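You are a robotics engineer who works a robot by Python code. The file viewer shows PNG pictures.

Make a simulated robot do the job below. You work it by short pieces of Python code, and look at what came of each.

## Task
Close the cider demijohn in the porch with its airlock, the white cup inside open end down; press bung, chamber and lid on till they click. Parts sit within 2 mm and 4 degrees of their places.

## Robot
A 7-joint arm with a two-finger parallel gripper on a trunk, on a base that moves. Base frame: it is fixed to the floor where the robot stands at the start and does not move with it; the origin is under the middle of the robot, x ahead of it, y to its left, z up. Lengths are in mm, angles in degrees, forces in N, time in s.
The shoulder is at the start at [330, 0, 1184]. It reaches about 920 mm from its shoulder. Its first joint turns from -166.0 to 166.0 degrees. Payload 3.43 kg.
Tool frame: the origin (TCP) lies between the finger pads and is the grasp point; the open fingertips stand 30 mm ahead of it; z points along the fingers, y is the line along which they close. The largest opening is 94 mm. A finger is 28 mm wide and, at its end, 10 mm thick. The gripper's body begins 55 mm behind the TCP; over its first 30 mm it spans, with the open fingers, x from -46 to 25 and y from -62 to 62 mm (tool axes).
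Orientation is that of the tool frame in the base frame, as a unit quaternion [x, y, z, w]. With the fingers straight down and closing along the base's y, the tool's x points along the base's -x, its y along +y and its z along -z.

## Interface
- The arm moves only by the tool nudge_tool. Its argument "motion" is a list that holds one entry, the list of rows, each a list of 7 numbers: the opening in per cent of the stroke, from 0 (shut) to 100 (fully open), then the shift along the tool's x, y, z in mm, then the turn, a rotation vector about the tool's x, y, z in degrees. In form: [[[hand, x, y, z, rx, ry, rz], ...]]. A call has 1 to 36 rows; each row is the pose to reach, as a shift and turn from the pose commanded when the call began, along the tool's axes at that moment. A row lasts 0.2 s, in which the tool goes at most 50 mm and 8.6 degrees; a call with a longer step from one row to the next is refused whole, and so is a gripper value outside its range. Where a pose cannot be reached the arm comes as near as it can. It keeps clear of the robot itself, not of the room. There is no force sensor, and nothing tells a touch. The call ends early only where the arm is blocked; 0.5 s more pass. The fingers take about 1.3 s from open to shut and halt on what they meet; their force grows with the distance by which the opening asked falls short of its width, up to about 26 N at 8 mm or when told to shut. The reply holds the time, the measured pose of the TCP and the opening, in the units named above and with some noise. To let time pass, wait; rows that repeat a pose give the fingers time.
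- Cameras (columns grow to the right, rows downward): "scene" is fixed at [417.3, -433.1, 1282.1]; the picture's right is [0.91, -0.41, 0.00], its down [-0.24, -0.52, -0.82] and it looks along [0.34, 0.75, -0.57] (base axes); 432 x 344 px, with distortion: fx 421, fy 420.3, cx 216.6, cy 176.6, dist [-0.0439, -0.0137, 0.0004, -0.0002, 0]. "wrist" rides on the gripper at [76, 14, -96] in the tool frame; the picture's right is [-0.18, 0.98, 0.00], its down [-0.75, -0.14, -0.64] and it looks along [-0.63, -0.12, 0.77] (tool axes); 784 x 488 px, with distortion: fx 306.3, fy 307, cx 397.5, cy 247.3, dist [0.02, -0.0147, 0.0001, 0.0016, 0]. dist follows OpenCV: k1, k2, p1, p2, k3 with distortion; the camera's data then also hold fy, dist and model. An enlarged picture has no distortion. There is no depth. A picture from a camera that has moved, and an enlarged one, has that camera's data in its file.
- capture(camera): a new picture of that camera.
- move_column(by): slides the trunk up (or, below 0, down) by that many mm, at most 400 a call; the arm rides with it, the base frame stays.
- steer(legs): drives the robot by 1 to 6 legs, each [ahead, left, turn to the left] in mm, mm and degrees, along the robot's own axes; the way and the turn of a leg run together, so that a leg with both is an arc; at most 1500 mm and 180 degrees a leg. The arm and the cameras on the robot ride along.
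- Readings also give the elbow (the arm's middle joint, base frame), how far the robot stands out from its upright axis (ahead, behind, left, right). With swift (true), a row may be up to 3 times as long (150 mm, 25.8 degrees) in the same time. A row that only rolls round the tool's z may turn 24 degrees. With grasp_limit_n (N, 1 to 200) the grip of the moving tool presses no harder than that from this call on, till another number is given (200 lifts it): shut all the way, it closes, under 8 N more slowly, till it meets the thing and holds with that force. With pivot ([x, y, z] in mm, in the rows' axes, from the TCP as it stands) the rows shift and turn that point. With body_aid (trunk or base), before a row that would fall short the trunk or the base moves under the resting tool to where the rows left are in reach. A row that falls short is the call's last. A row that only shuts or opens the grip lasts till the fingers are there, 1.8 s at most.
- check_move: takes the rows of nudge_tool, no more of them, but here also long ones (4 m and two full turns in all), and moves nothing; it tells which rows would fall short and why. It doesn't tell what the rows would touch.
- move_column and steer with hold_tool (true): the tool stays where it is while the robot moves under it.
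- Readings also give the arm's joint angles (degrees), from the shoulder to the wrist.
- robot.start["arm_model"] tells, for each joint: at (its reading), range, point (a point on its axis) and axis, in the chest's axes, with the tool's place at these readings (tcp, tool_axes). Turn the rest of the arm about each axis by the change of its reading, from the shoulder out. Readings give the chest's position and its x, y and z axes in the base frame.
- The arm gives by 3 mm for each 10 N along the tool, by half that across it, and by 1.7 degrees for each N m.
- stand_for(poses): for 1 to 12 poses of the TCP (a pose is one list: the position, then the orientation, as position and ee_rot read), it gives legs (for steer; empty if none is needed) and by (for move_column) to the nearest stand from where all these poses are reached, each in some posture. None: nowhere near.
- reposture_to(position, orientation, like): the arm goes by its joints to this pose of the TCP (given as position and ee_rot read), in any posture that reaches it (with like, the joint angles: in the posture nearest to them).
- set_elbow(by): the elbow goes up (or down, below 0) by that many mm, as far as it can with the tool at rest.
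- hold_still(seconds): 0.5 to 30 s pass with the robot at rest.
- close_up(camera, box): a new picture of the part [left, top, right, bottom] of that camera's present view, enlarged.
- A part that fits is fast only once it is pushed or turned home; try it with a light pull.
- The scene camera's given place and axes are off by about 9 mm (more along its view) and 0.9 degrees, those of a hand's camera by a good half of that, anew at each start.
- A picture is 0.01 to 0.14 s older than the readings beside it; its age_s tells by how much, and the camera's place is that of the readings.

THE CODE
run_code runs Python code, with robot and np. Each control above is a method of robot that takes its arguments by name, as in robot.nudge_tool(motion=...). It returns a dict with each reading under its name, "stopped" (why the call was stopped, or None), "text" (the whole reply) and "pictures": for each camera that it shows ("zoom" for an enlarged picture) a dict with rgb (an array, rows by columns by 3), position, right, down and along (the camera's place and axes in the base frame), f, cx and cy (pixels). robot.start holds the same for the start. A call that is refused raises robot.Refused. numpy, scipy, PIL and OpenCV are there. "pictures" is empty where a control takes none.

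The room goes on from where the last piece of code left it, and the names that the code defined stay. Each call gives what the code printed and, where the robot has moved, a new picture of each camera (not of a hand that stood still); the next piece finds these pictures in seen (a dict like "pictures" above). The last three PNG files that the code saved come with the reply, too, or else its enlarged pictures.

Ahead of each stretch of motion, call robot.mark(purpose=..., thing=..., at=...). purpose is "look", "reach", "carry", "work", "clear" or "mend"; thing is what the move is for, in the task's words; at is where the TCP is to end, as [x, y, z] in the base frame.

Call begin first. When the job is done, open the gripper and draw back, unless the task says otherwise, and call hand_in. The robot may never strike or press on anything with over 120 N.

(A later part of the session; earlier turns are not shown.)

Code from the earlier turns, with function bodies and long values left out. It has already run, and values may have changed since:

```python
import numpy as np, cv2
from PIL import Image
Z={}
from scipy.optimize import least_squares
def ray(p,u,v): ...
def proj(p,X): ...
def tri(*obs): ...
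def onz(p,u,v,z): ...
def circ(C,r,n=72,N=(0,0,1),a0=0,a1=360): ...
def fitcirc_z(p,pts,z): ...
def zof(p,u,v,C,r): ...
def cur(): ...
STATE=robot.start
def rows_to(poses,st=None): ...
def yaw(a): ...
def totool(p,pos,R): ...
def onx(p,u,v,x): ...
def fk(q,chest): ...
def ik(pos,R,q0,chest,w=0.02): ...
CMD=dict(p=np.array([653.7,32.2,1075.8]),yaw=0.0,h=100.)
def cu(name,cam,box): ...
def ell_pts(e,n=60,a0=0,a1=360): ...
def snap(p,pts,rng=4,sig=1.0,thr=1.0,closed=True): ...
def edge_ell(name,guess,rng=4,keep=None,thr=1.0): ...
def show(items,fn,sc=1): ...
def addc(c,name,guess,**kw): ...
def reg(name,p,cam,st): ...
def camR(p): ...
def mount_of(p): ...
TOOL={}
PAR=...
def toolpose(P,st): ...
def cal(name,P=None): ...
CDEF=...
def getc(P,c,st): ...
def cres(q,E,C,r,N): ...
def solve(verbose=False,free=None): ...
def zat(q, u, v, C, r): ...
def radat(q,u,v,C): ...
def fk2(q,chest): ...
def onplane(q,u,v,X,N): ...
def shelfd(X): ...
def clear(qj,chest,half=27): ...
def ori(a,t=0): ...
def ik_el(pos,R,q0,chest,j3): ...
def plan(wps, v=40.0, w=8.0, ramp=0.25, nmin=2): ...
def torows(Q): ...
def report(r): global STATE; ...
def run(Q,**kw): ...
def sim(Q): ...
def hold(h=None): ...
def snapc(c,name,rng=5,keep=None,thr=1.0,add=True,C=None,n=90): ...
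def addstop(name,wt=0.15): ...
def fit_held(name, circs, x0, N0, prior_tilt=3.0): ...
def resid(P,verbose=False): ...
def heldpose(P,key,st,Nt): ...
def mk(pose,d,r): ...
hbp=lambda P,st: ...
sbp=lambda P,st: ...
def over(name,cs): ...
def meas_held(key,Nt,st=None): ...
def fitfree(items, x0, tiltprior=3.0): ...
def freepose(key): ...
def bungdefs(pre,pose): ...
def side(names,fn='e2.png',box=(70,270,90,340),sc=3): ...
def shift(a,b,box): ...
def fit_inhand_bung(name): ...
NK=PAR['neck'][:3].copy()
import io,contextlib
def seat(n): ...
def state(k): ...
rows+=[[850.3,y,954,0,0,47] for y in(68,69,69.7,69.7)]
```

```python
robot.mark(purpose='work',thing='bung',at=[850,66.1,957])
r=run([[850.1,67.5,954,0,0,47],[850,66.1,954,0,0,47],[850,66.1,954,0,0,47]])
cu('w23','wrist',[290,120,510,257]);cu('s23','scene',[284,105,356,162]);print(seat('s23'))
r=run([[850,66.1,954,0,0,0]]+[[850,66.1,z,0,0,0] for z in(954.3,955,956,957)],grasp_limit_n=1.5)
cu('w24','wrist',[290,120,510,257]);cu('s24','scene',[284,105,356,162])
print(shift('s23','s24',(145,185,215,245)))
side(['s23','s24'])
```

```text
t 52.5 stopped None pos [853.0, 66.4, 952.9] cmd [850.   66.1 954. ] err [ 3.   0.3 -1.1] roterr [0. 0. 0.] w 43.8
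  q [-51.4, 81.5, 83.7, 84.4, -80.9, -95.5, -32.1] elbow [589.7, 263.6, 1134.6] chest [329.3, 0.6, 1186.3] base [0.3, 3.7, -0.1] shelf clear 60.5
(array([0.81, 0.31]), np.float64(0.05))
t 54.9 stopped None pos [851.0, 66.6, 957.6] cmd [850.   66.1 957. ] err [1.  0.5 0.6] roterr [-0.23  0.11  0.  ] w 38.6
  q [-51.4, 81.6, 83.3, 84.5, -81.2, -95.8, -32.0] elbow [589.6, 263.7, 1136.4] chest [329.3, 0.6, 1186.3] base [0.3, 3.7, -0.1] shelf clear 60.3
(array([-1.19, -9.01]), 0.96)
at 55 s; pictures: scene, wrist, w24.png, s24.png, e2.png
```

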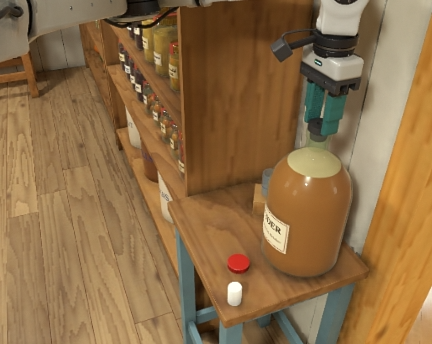

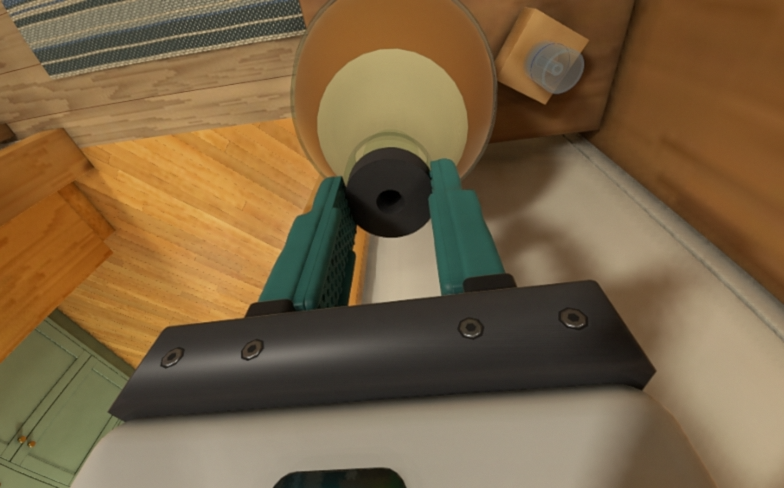

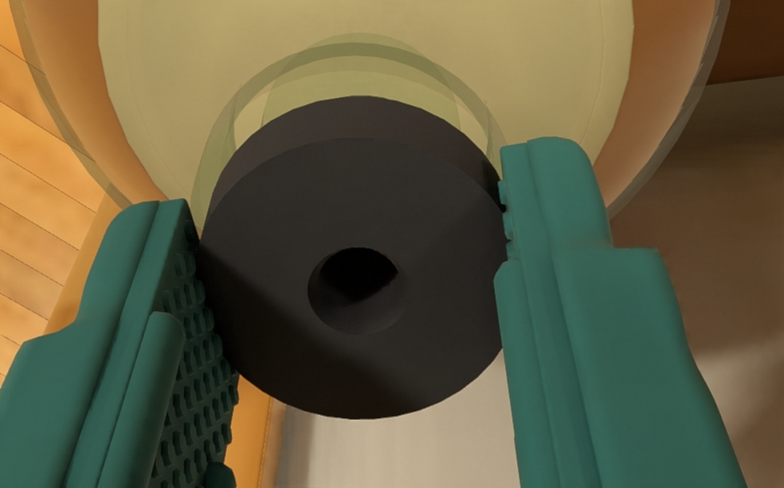

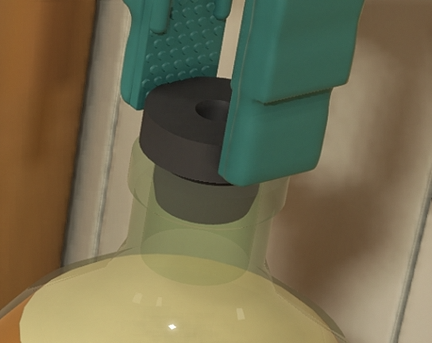

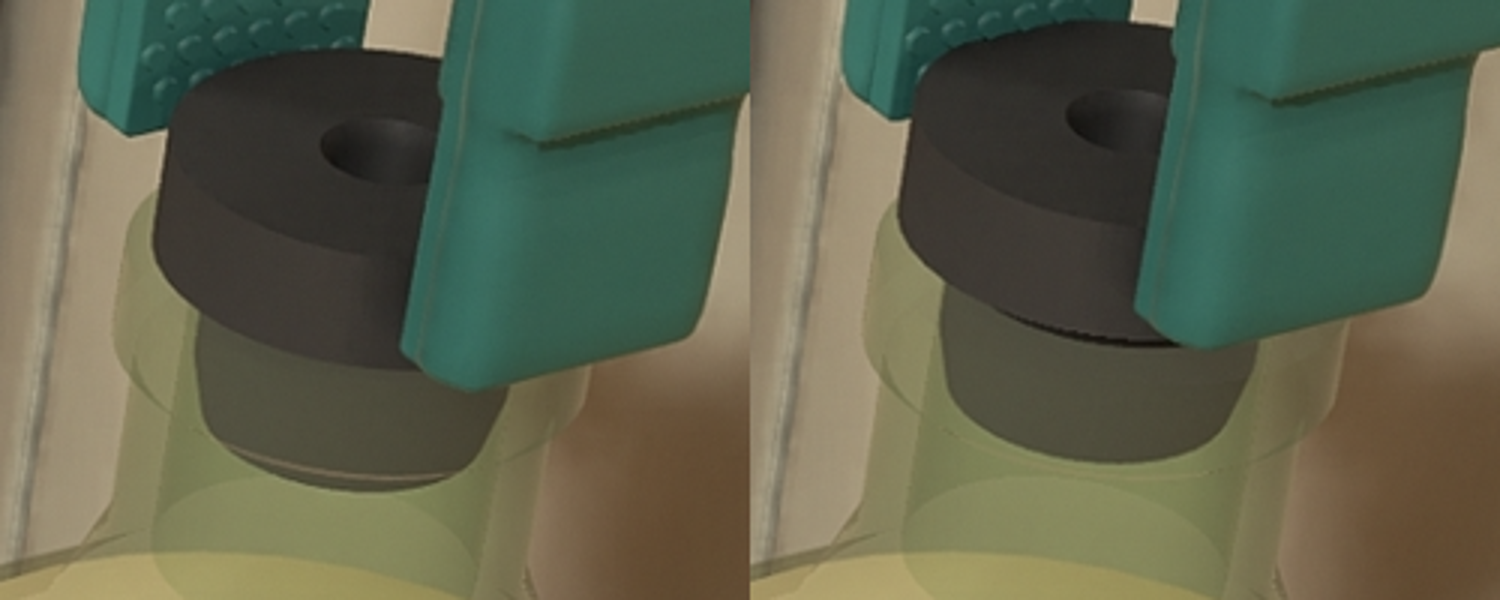

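```python
addstop('w24');PAR['d%s'%STATE['time_s']]=np.zeros(6)
x,c=fit_inhand_bung('w24');print(x,c);HB2=x[:3]
p=cu('w24z','wrist',[325,130,456,245]);q=cu('s24z','scene',[295,115,345,155])
def gam(a,g=.5):return np.clip((a/255.)**g*255,0,255).astype('uint8')
Image.fromarray(gam(p['rgb'],.45)).resize((1568,976),Image.LANCZOS).save('e.png')
Image.fromarray(gam(q['rgb'],.55)).resize((1296,1029),Image.LANCZOS).save('e2.png')
Image.fromarray(gam(Z['s4']['rgb'],.7)).resize((1296,1029),Image.LANCZOS).save('e3.png')
```

```text
t w24 42 shift [-0.91  0.04  0.06] med 0.16
h w24 66 shift [-1.02  0.07  0.36] med 0.12
f w24 23 shift [-0.98  0.03  0.16] med 0.12
[ 0.72  0.07 22.31  0.16  0.23] 2.898770396611072
at 55 s; pictures: e.png, e2.png, e3.png
```

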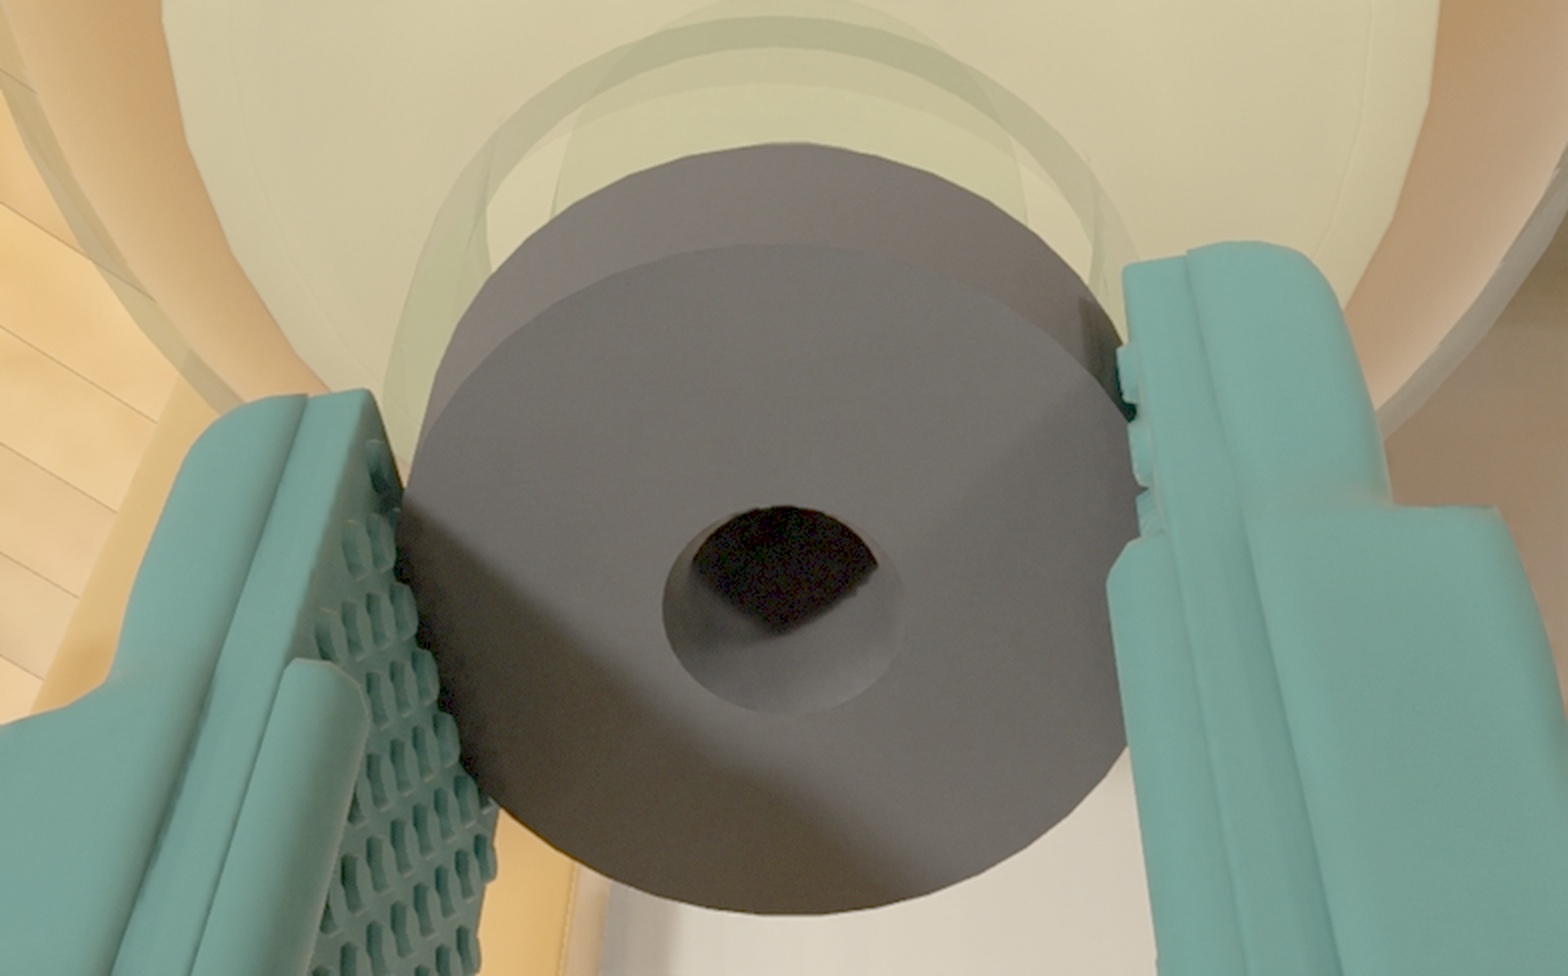

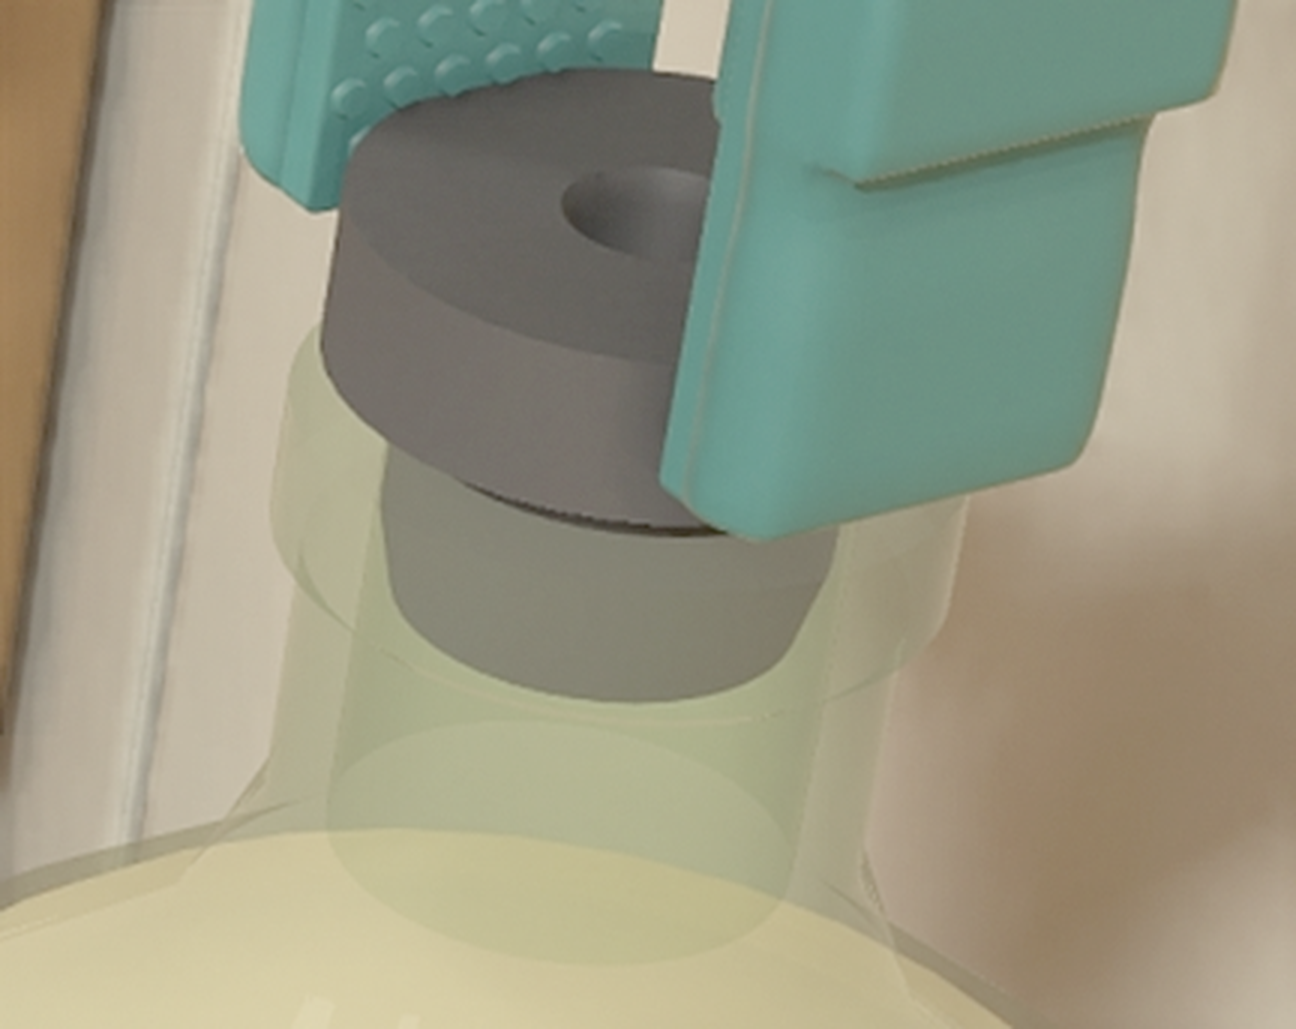

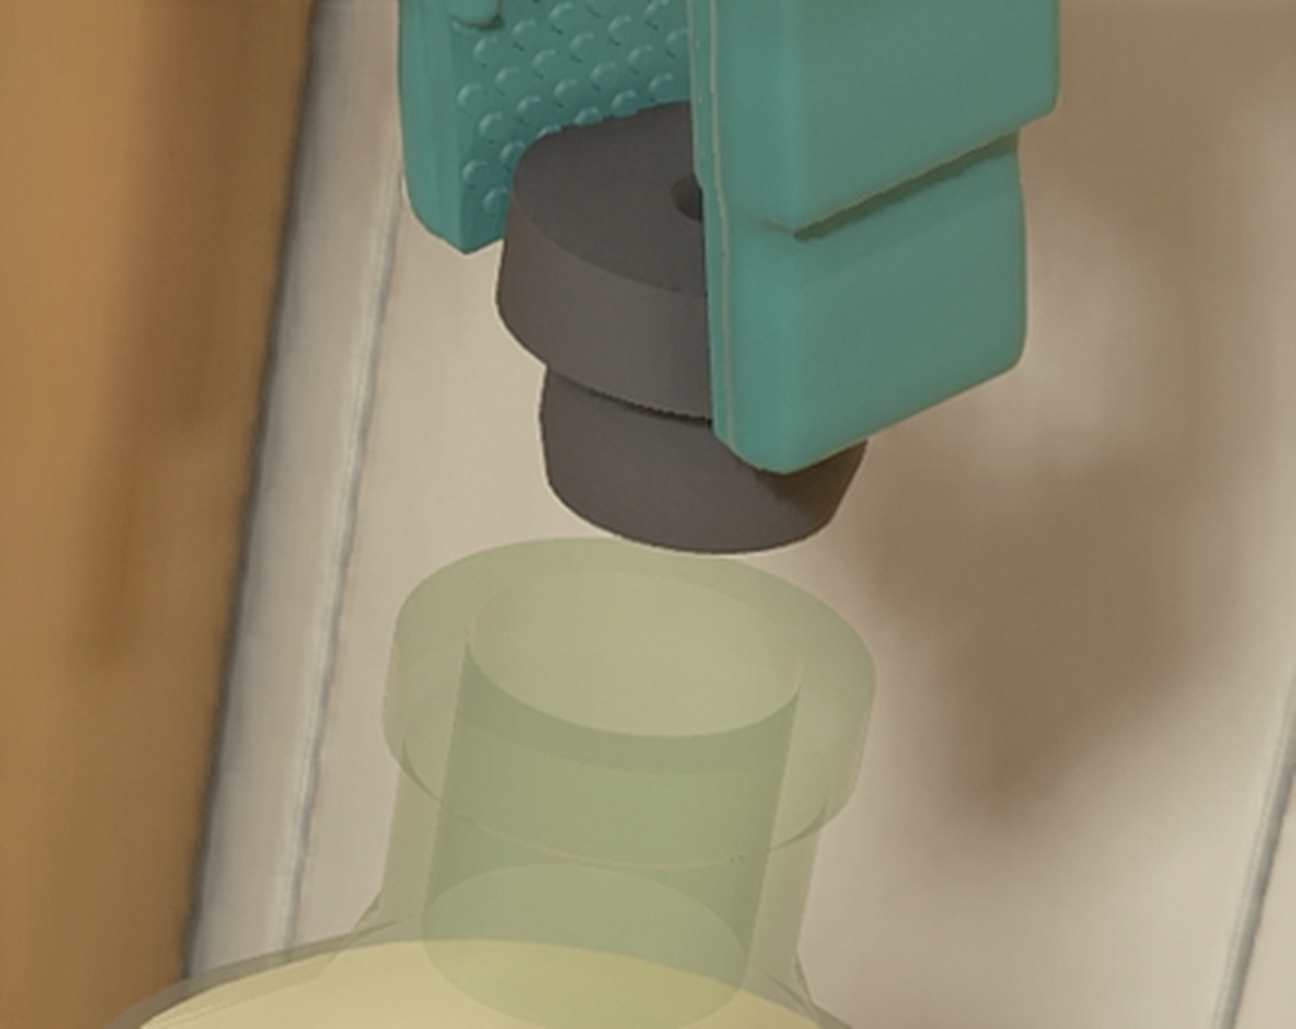

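```python
xy=[849.95+0.72-0.9,65.3+0.45]
robot.mark(purpose='mend',thing='bung',at=[*xy,975.5])
zs=[958,964,978,996,1012,1020,1020,1012,998,985,978,975.5]
r=run([[*xy,z,0,0,0] for z in zs],grasp_limit_n=200)
cu('w25','wrist',[290,120,510,257]);cu('s25','scene',[284,100,356,157]);addstop('w25')
PAR['hb2']=np.r_[HB2,0,0];hb2p=lambda P,st:heldpose(P,'hb2',st,np.array([0,0,-1.]));bungdefs('hb2',hb2p)
key='d%s'%STATE['time_s'];PAR[key]=np.zeros(6)
show([over('w25',['hb2_top','hb2_hole','hb2_fl','hb2_bot','neck_o','neck_i']),over('s25',['hb2_top','hb2_hole','hb2_fl','hb2_bot','neck_o','neck_i'])],'e.png')
```

```text
t 57.7 stopped None pos [851.9, 65.4, 974.6] cmd [849.77  65.75 975.5 ] err [ 2.13 -0.35 -0.9 ] roterr [-0.23  0.11  0.  ] w 38.2
  q [-51.0, 82.0, 80.3, 84.5, -81.2, -98.8, -32.2] elbow [590.6, 261.3, 1135.1] chest [330.8, -0.2, 1181.3] base [0.3, 3.7, -0.1] shelf clear 60.1
at 58 s; pictures: scene, wrist, w25.png, s25.png, e.png
```

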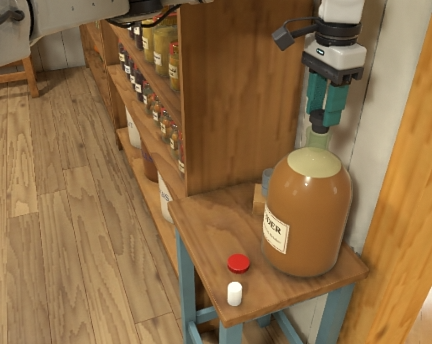

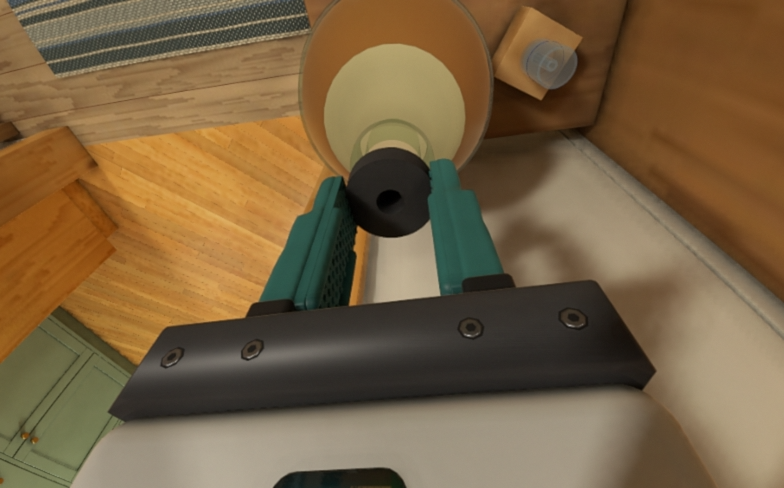

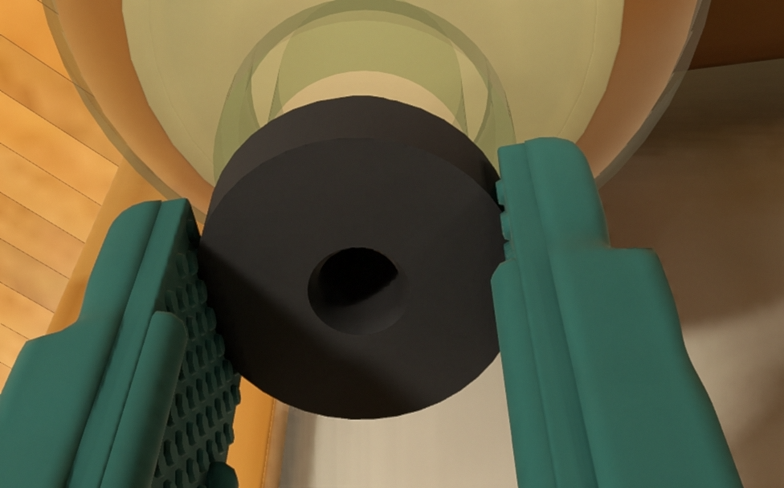

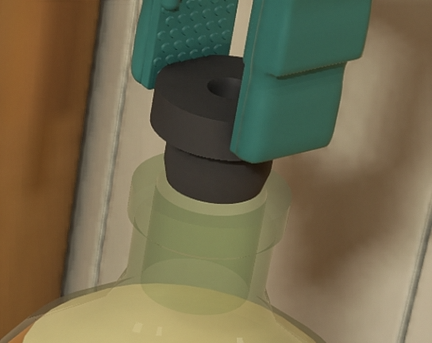

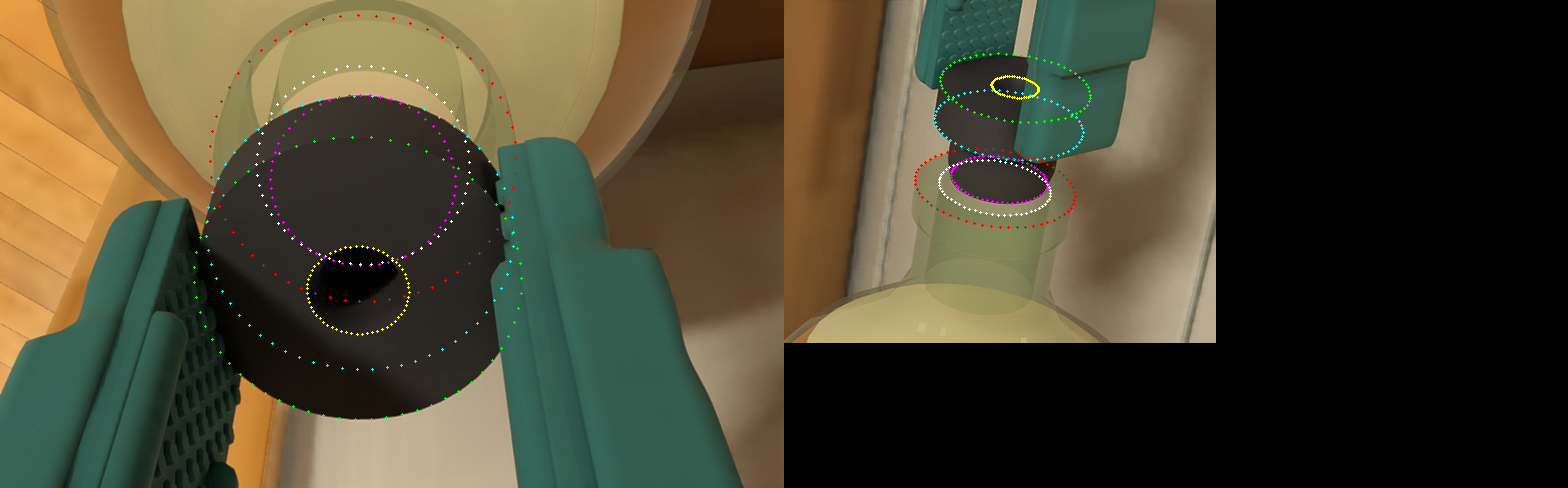

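```python
snapc('neck_i','w25',rng=8,keep=lambda u,v:v<110,thr=.7)
snapc('hb2_top','s25',rng=4,keep=lambda u,v:u<225,thr=.5);snapc('hb2_bot','s25',rng=4,keep=lambda u,v:v>186);snapc('hb2_fl','s25',rng=4,keep=lambda u,v:u<222 and v>124,thr=.5)
solve(free=[key]);C,N=hb2p(PAR,STATE);bot=C-30*N;print(PAR[key],C,bot,NK)
off=NK[:2]-bot[:2];xy=(CMD['p'][:2]+np.clip(off,-1.2,1.2)*0.8).tolist();zn=CMD['p'][2]+(NK[2]+12-C[2]);print(xy,zn)
robot.mark(purpose='work',thing='bung',at=[*xy,zn-6.6])
zs=[974,971,966,961,957,zn,zn-2,zn-4,zn-5.8,zn-6.6,zn-6.6,zn-6.6,zn-6.6,zn-5.8,zn-4.5,zn-3.5,zn-3]
r=run([[*xy,z,0,0,0] for z in zs])
cu('w26','wrist',[290,120,510,257]);cu('s26','scene',[284,105,356,162]);print(seat('s26'),shift('w25','w26',(300,240,420,345)))
side(['s9','s26'])
```

```text
neck_i w25 26 shift [0.61 0.21 0.12] med 0.05
hb2_top s25 29 shift [-0.08  0.36 -0.26] med 0.09
hb2_bot s25 36 shift [-0.41  0.12 -0.1 ] med 0.03
hb2_fl s25 18 shift [-0.33  0.21 -0.07] med 0.04
cost 55.4
[-0.63 -0.19  0.13 -0.01  0.06  0.  ] [850.29  65.08 952.49] [850.21  64.96 922.49] [849.95  65.31 919.82]
[849.56301781276, 66.03117233613304] 954.8313303726084
t 61.2 stopped None pos [850.9, 65.5, 954.0] cmd [849.56  66.03 951.83] err [ 1.34 -0.53  2.17] roterr [0.23 0.   0.11] w 38.2
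  q [-51.4, 80.1, 82.0, 85.0, -79.3, -96.9, -32.2] elbow [584.7, 264.5, 1126.7] chest [330.0, 0.4, 1184.9] base [0.3, 3.7, -0.1] shelf clear 61.8
(array([-1.17,  0.04]), np.float64(0.08)) (array([-0.05, -0.12]), 0.995)
at 61 s; pictures: scene, wrist, w26.png, s26.png, e2.png
```

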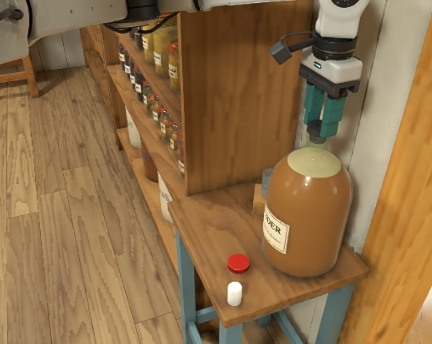

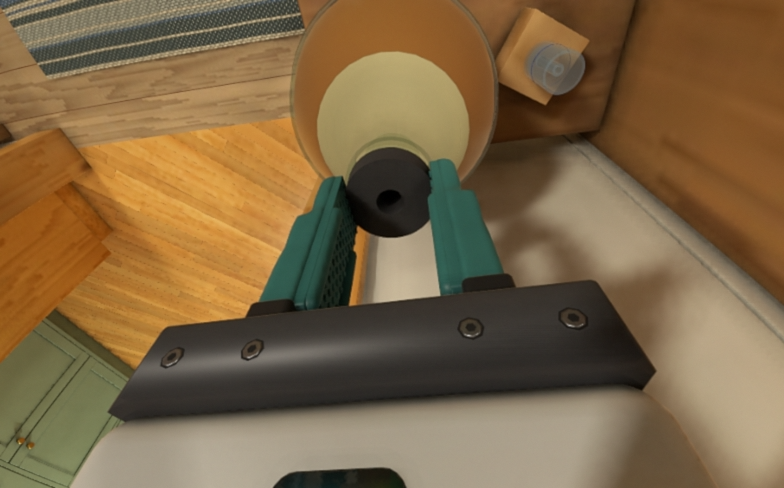

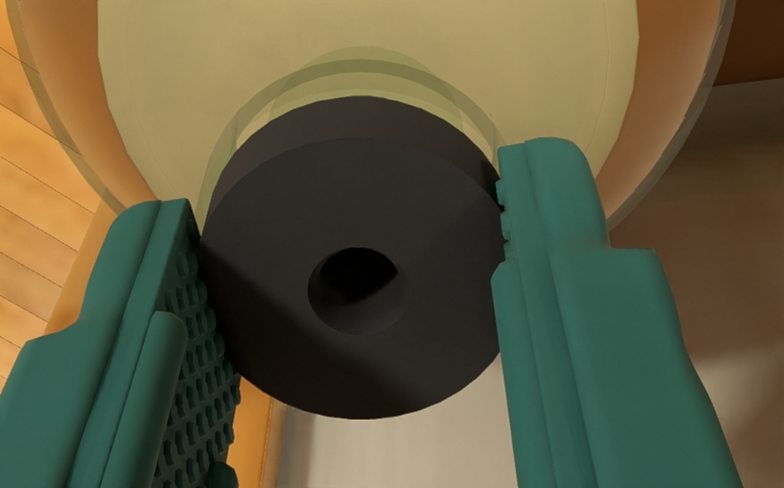

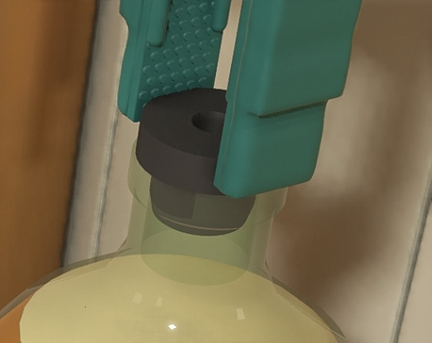

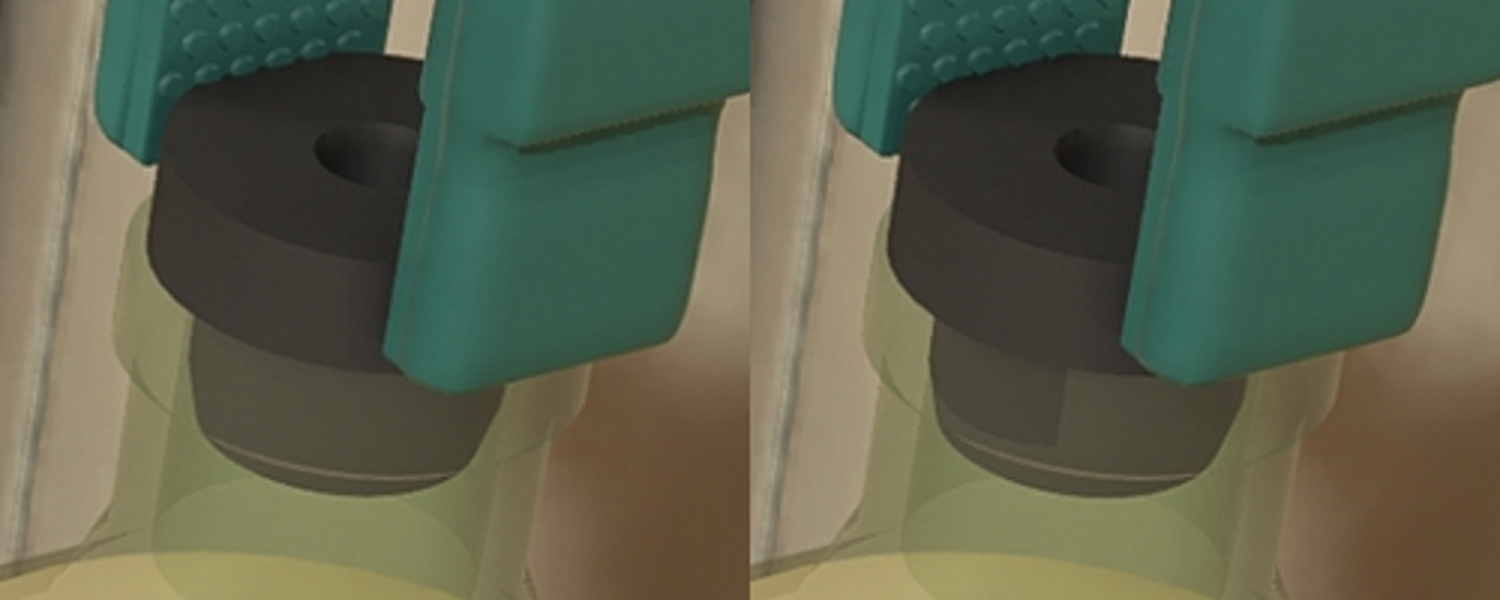

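```python
robot.mark(purpose='work',thing='bung',at=[*xy,956.5])
z0=CMD['p'][2]
r=run([[*xy,z,0,0,0] for z in(z0,z0,z0,z0,z0,952.5,953.5,954.5,955.5,956.5)],grasp_limit_n=1)
cu('w27','wrist',[290,120,510,257]);cu('s27','scene',[284,105,356,162]);print(shift('s26','s27',(145,185,215,245)),shift('w26','w27',(300,240,420,345)))
side(['s26','s27'])
```

```text
t 63.4 stopped None pos [850.1, 67.0, 955.4] cmd [849.56  66.03 956.5 ] err [ 0.54  0.97 -1.1 ] roterr [-0.11  0.   -0.23] w 38.4
  q [-51.5, 80.2, 81.8, 84.9, -79.4, -97.1, -31.9] elbow [584.7, 264.5, 1126.7] chest [330.2, 0.4, 1185.0] base [0.3, 3.7, -0.1] shelf clear 61.2
(array([ 0.91, -7.29]), 0.97) (array([-0.67,  1.64]), 0.992)
at 63 s; pictures: scene, wrist, w27.png, s27.png, e2.png
```

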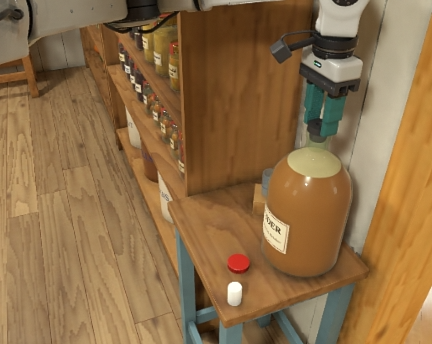

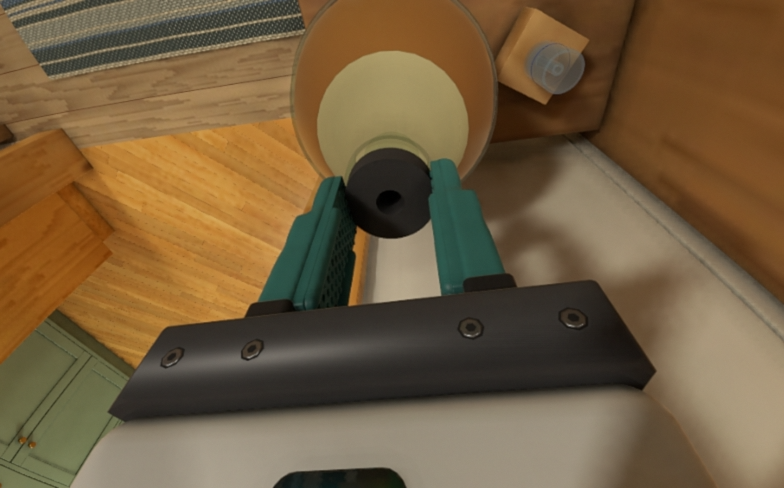

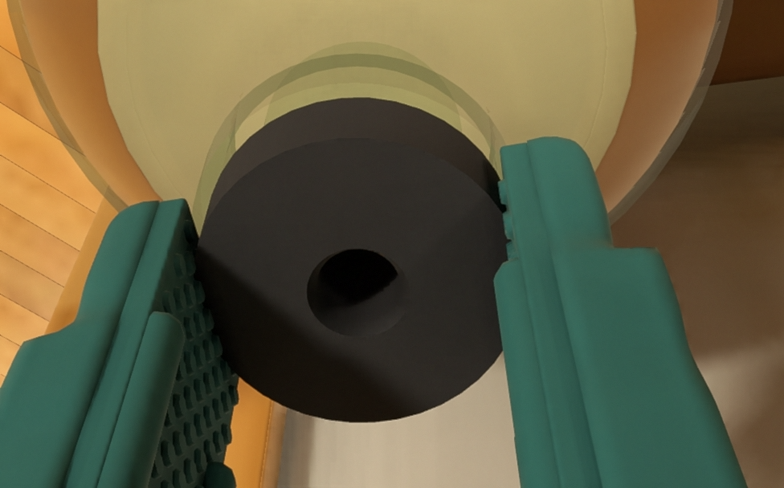

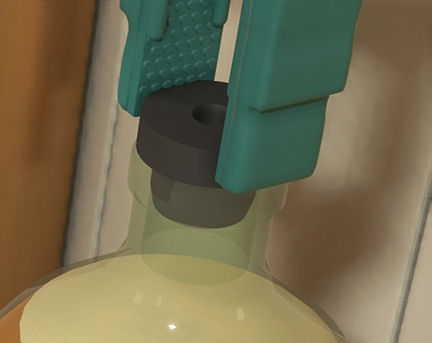

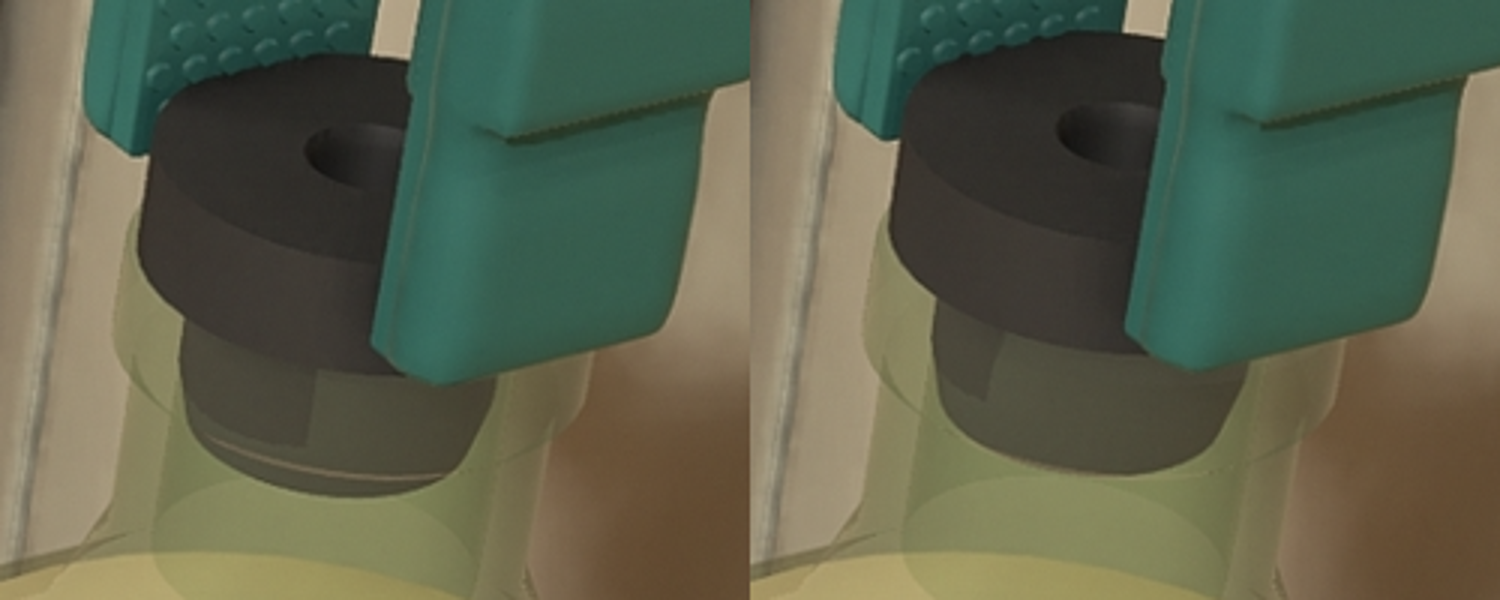

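```python
xy=[CMD['p'][0]+0.9,CMD['p'][1]-0.1]
zn=954.0
robot.mark(purpose='work',thing='bung',at=[*xy,zn-2])
zs=[956.5,956.5,955,zn-1,zn-4,zn-7,zn-9,zn-9,zn-9,zn-7,zn-4.5,zn-3,zn-2.2]
rows=[[*xy,z,0,0,0] for z in zs]+[[*xy,zn-2.2,0,0,48],[*xy,zn-1,0,0,48],[*xy,zn,0,0,48]]
r=run(rows,grasp_limit_n=200)
def look(k):
    cu('w%d'%k,'wrist',[290,120,510,257]);cu('s%d'%k,'scene',[284,105,356,162]);addstop('w%d'%k)
look(28);print(seat('s28'));state(28)
```

```text
t 67.5 stopped None pos [850.5, 64.9, 954.0] cmd [850.46  65.93 954.  ] err [ 0.04 -1.03  0.  ] roterr [-0.11  0.   -0.23] w 45.2
  q [-51.3, 79.8, 81.6, 84.7, -79.0, -97.2, -31.9] elbow [589.3, 260.5, 1122.6] chest [330.2, 0.4, 1185.0] base [0.3, 3.7, -0.1] shelf clear 61.8
(array([ 0.43, -0.27]), np.float64(0.06))
28 bung [ 0.54 -0.18 -0.09] hand-cmd [ 0.26 -1.06 -0.35] cost 3.9 27
at 67 s; pictures: scene, wrist, w28.png, s28.png
```

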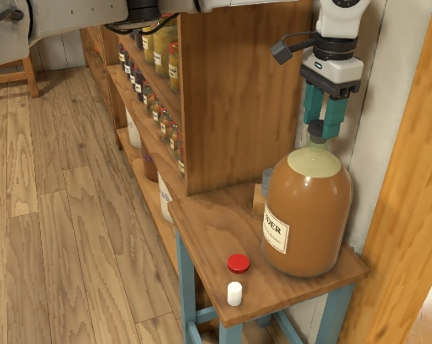

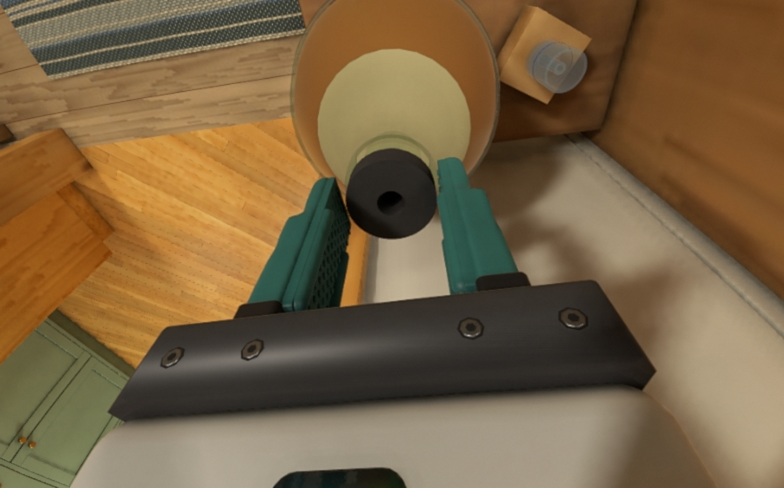

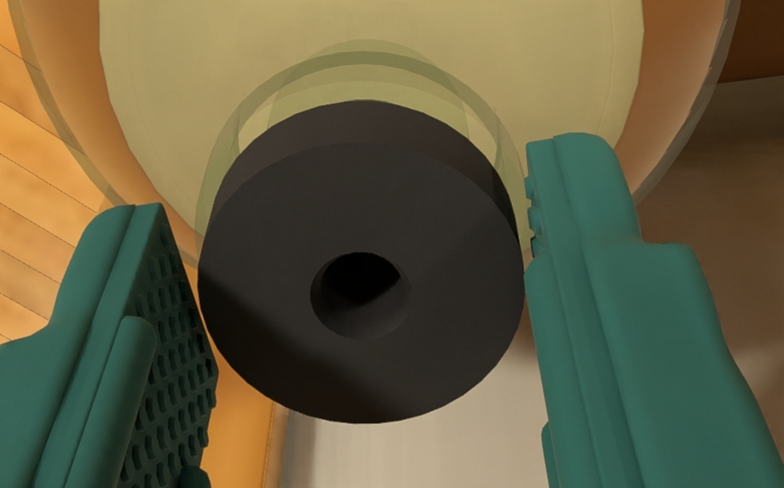

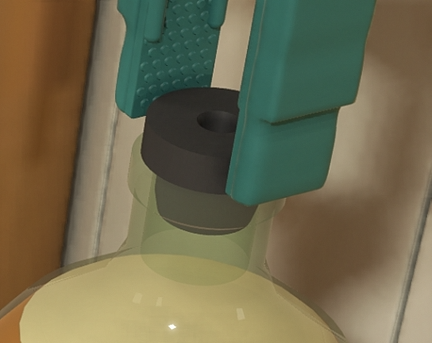

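```python
robot.mark(purpose='work',thing='bung',at=CMD['p'].tolist())
r=run([hold(0)],grasp_limit_n=1)
look(29);print(seat('s29'));state(29)
print(shift('s28','s29',(145,185,215,245)),'hand vs glass',shift('w28','w29',(270,25,450,90)),'bung in hand',shift('w28','w29',(300,240,420,345)))
```

```text
t 69.1 stopped None pos [850.3, 65.9, 954.0] cmd [850.46  65.93 954.  ] err [-0.16 -0.03  0.  ] roterr [-0.23  0.11 -0.23] w 38.5
  q [-51.3, 79.8, 81.5, 84.7, -79.1, -97.3, -31.7] elbow [587.7, 262.8, 1126.3] chest [330.1, 0.4, 1185.0] base [0.3, 3.7, -0.1] shelf clear 61.8
(array([0.49, 0.02]), np.float64(0.05))
29 bung [ 0.59  0.11 -0.08] hand-cmd [-0.   -0.43  0.43] cost 4.0 27
(array([ 0.05, -0.22]), 0.994) hand vs glass (array([-3.3 ,  0.95]), 0.994) bung in hand (array([-1.26, -0.27]), 0.97)
at 69 s; pictures: scene, wrist, w29.png, s29.png
```

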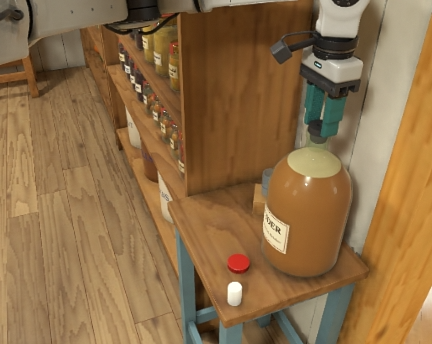

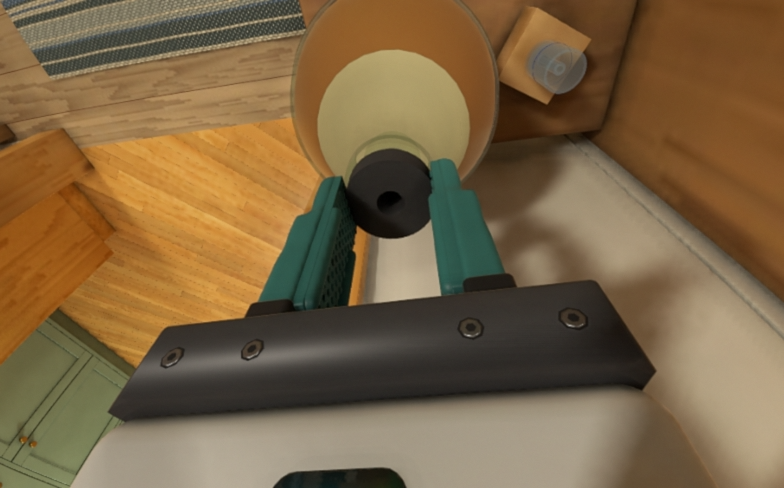

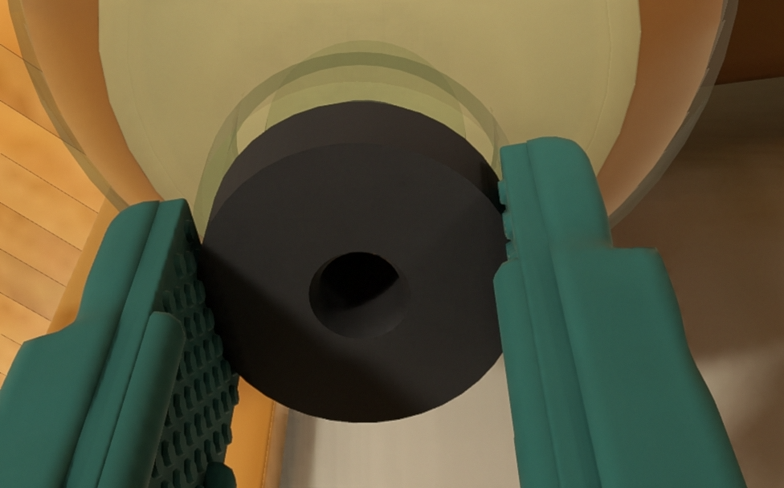

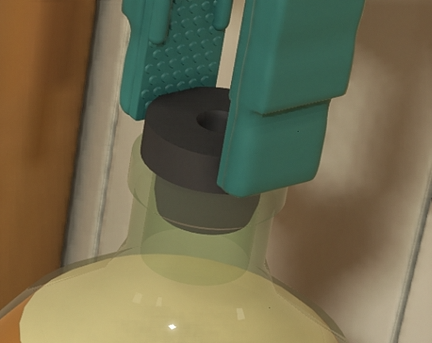

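```python
x0,y0=CMD['p'][:2]
robot.mark(purpose='work',thing='bung',at=[849.3,65.9,965])
rows=[[x0-.7,y0,954,0,0,0],[x0-.7,y0,954,0,0,0],[x0-.7,y0,954,0,0,48],[849.5,y0,959,0,0,48],[849.3,y0,964.5,0,0,48],[849.3,y0,965.5,0,0,48],[849.3,y0,965.5,0,0,17]]
rows+=[[849.3,y0,z,0,0,17] for z in(962.5,959,955,951,948.3,948.3,948.3,948.3)]
rows+=[[849.3,y0,z,0,0,17] for z in np.linspace(949.1,961.5,16)]+[[849.3,y0,z,0,0,17] for z in(963,966,970)]
r=run(rows,grasp_limit_n=200)
look(30);print(seat('s30'))
cu('w30_ch','wrist',[485,15,616,105])
```

```text
t 77.4 stopped None pos [849.9, 64.8, 970.1] cmd [849.3   65.93 970.  ] err [ 0.6  -1.13  0.1 ] roterr [-0.23  0.   -0.23] w 15.7
  q [-51.3, 81.1, 80.8, 85.1, -80.4, -98.2, -32.2] elbow [589.9, 260.7, 1132.6] chest [330.1, 0.4, 1184.9] base [0.3, 3.7, -0.1] shelf clear 60.7
(array([-0.33, -0.14]), np.float64(0.05))
at 77 s; pictures: scene, wrist, w30.png, s30.png, w30_ch.png
```

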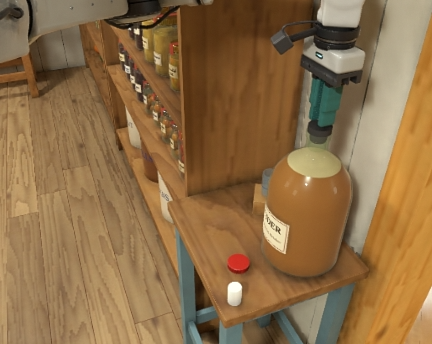

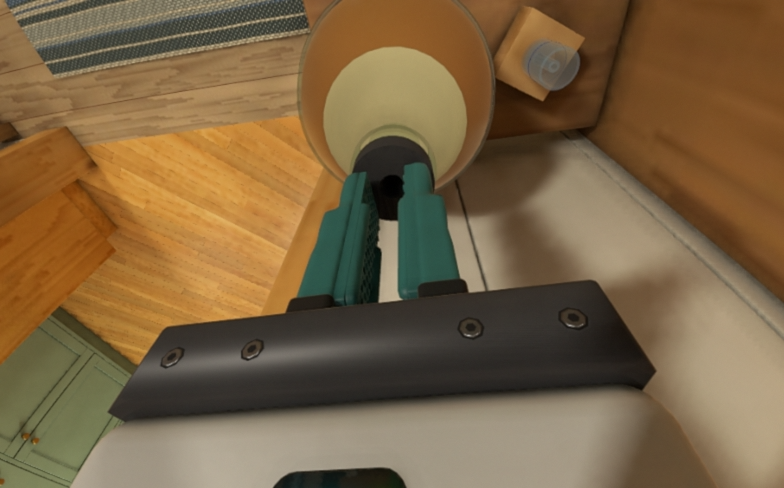

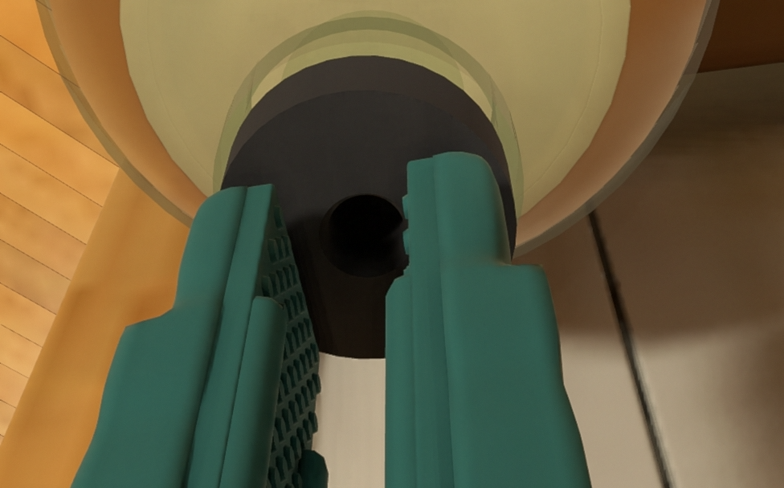

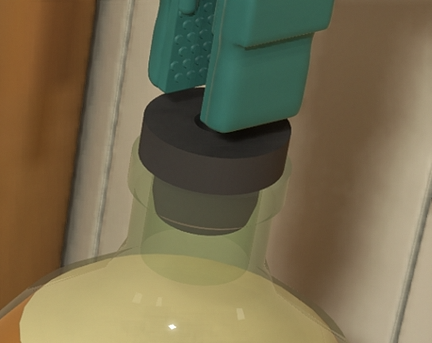

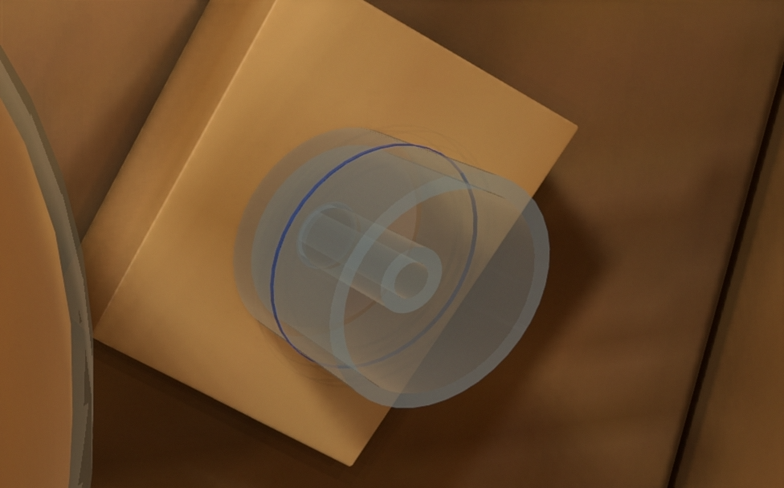

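```python
print(fitcirc_z(cal('w30_ch'),[(329,320),(400,408),(549,255),(480,170),(505,355),(380,215)],720),fitcirc_z(cal('w30_ch'),[(343,315),(405,392),(535,257),(472,188),(500,343)],720))
print(fitcirc_z(cal('w1_ch2'),[(100,262),(130,200),(473,410),(380,486),(200,422),(455,455)],720))
print('pipe',tri((cal('w30_ch'),411,279),(cal('w1_ch2'),357,288)))
PAR['ch']=np.array([866,225.5,720,19,16.4]);PAR['pipe']=np.array([20,5.5,3.]);PAR['blue']=np.array([35.,19.1])
def chdefs(pre,pose):
    CDEF[pre+'_o']=mk(pose,lambda P:0,lambda P:P['ch'][3]);CDEF[pre+'_i']=mk(pose,lambda P:0,lambda P:P['ch'][4])
    CDEF[pre+'_p']=mk(pose,lambda P:P['pipe'][0],lambda P:P['pipe'][1]);CDEF[pre+'_b']=mk(pose,lambda P:P['chh'][0],lambda P:P['ch'][3])
    CDEF[pre+'_l']=mk(pose,lambda P:P['blue'][0],lambda P:P['blue'][1])
PAR['chh']=np.array([60.]);chdefs('ch',lambda P,st:(P['ch'][:3],np.array([0,0,1.])))
CH=['ch_o','ch_i','ch_p','ch_b','ch_l']
show([over(n,CH) for n in('w1_ch2','w30_ch','w8_ch','s1_ch')],'e.png')
```

```text
(array([866.42, 224.82,  19.  ]), np.float64(0.15638156912557477)) (array([866.36, 224.85,  16.47]), np.float64(0.13026616801871072))
(array([866.14, 225.  ,  19.02]), np.float64(0.05131820670781195))
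pipe (array([866.48, 224.99, 706.4 ]), [0.1, 0.1])
at 77 s; pictures: e.png
```

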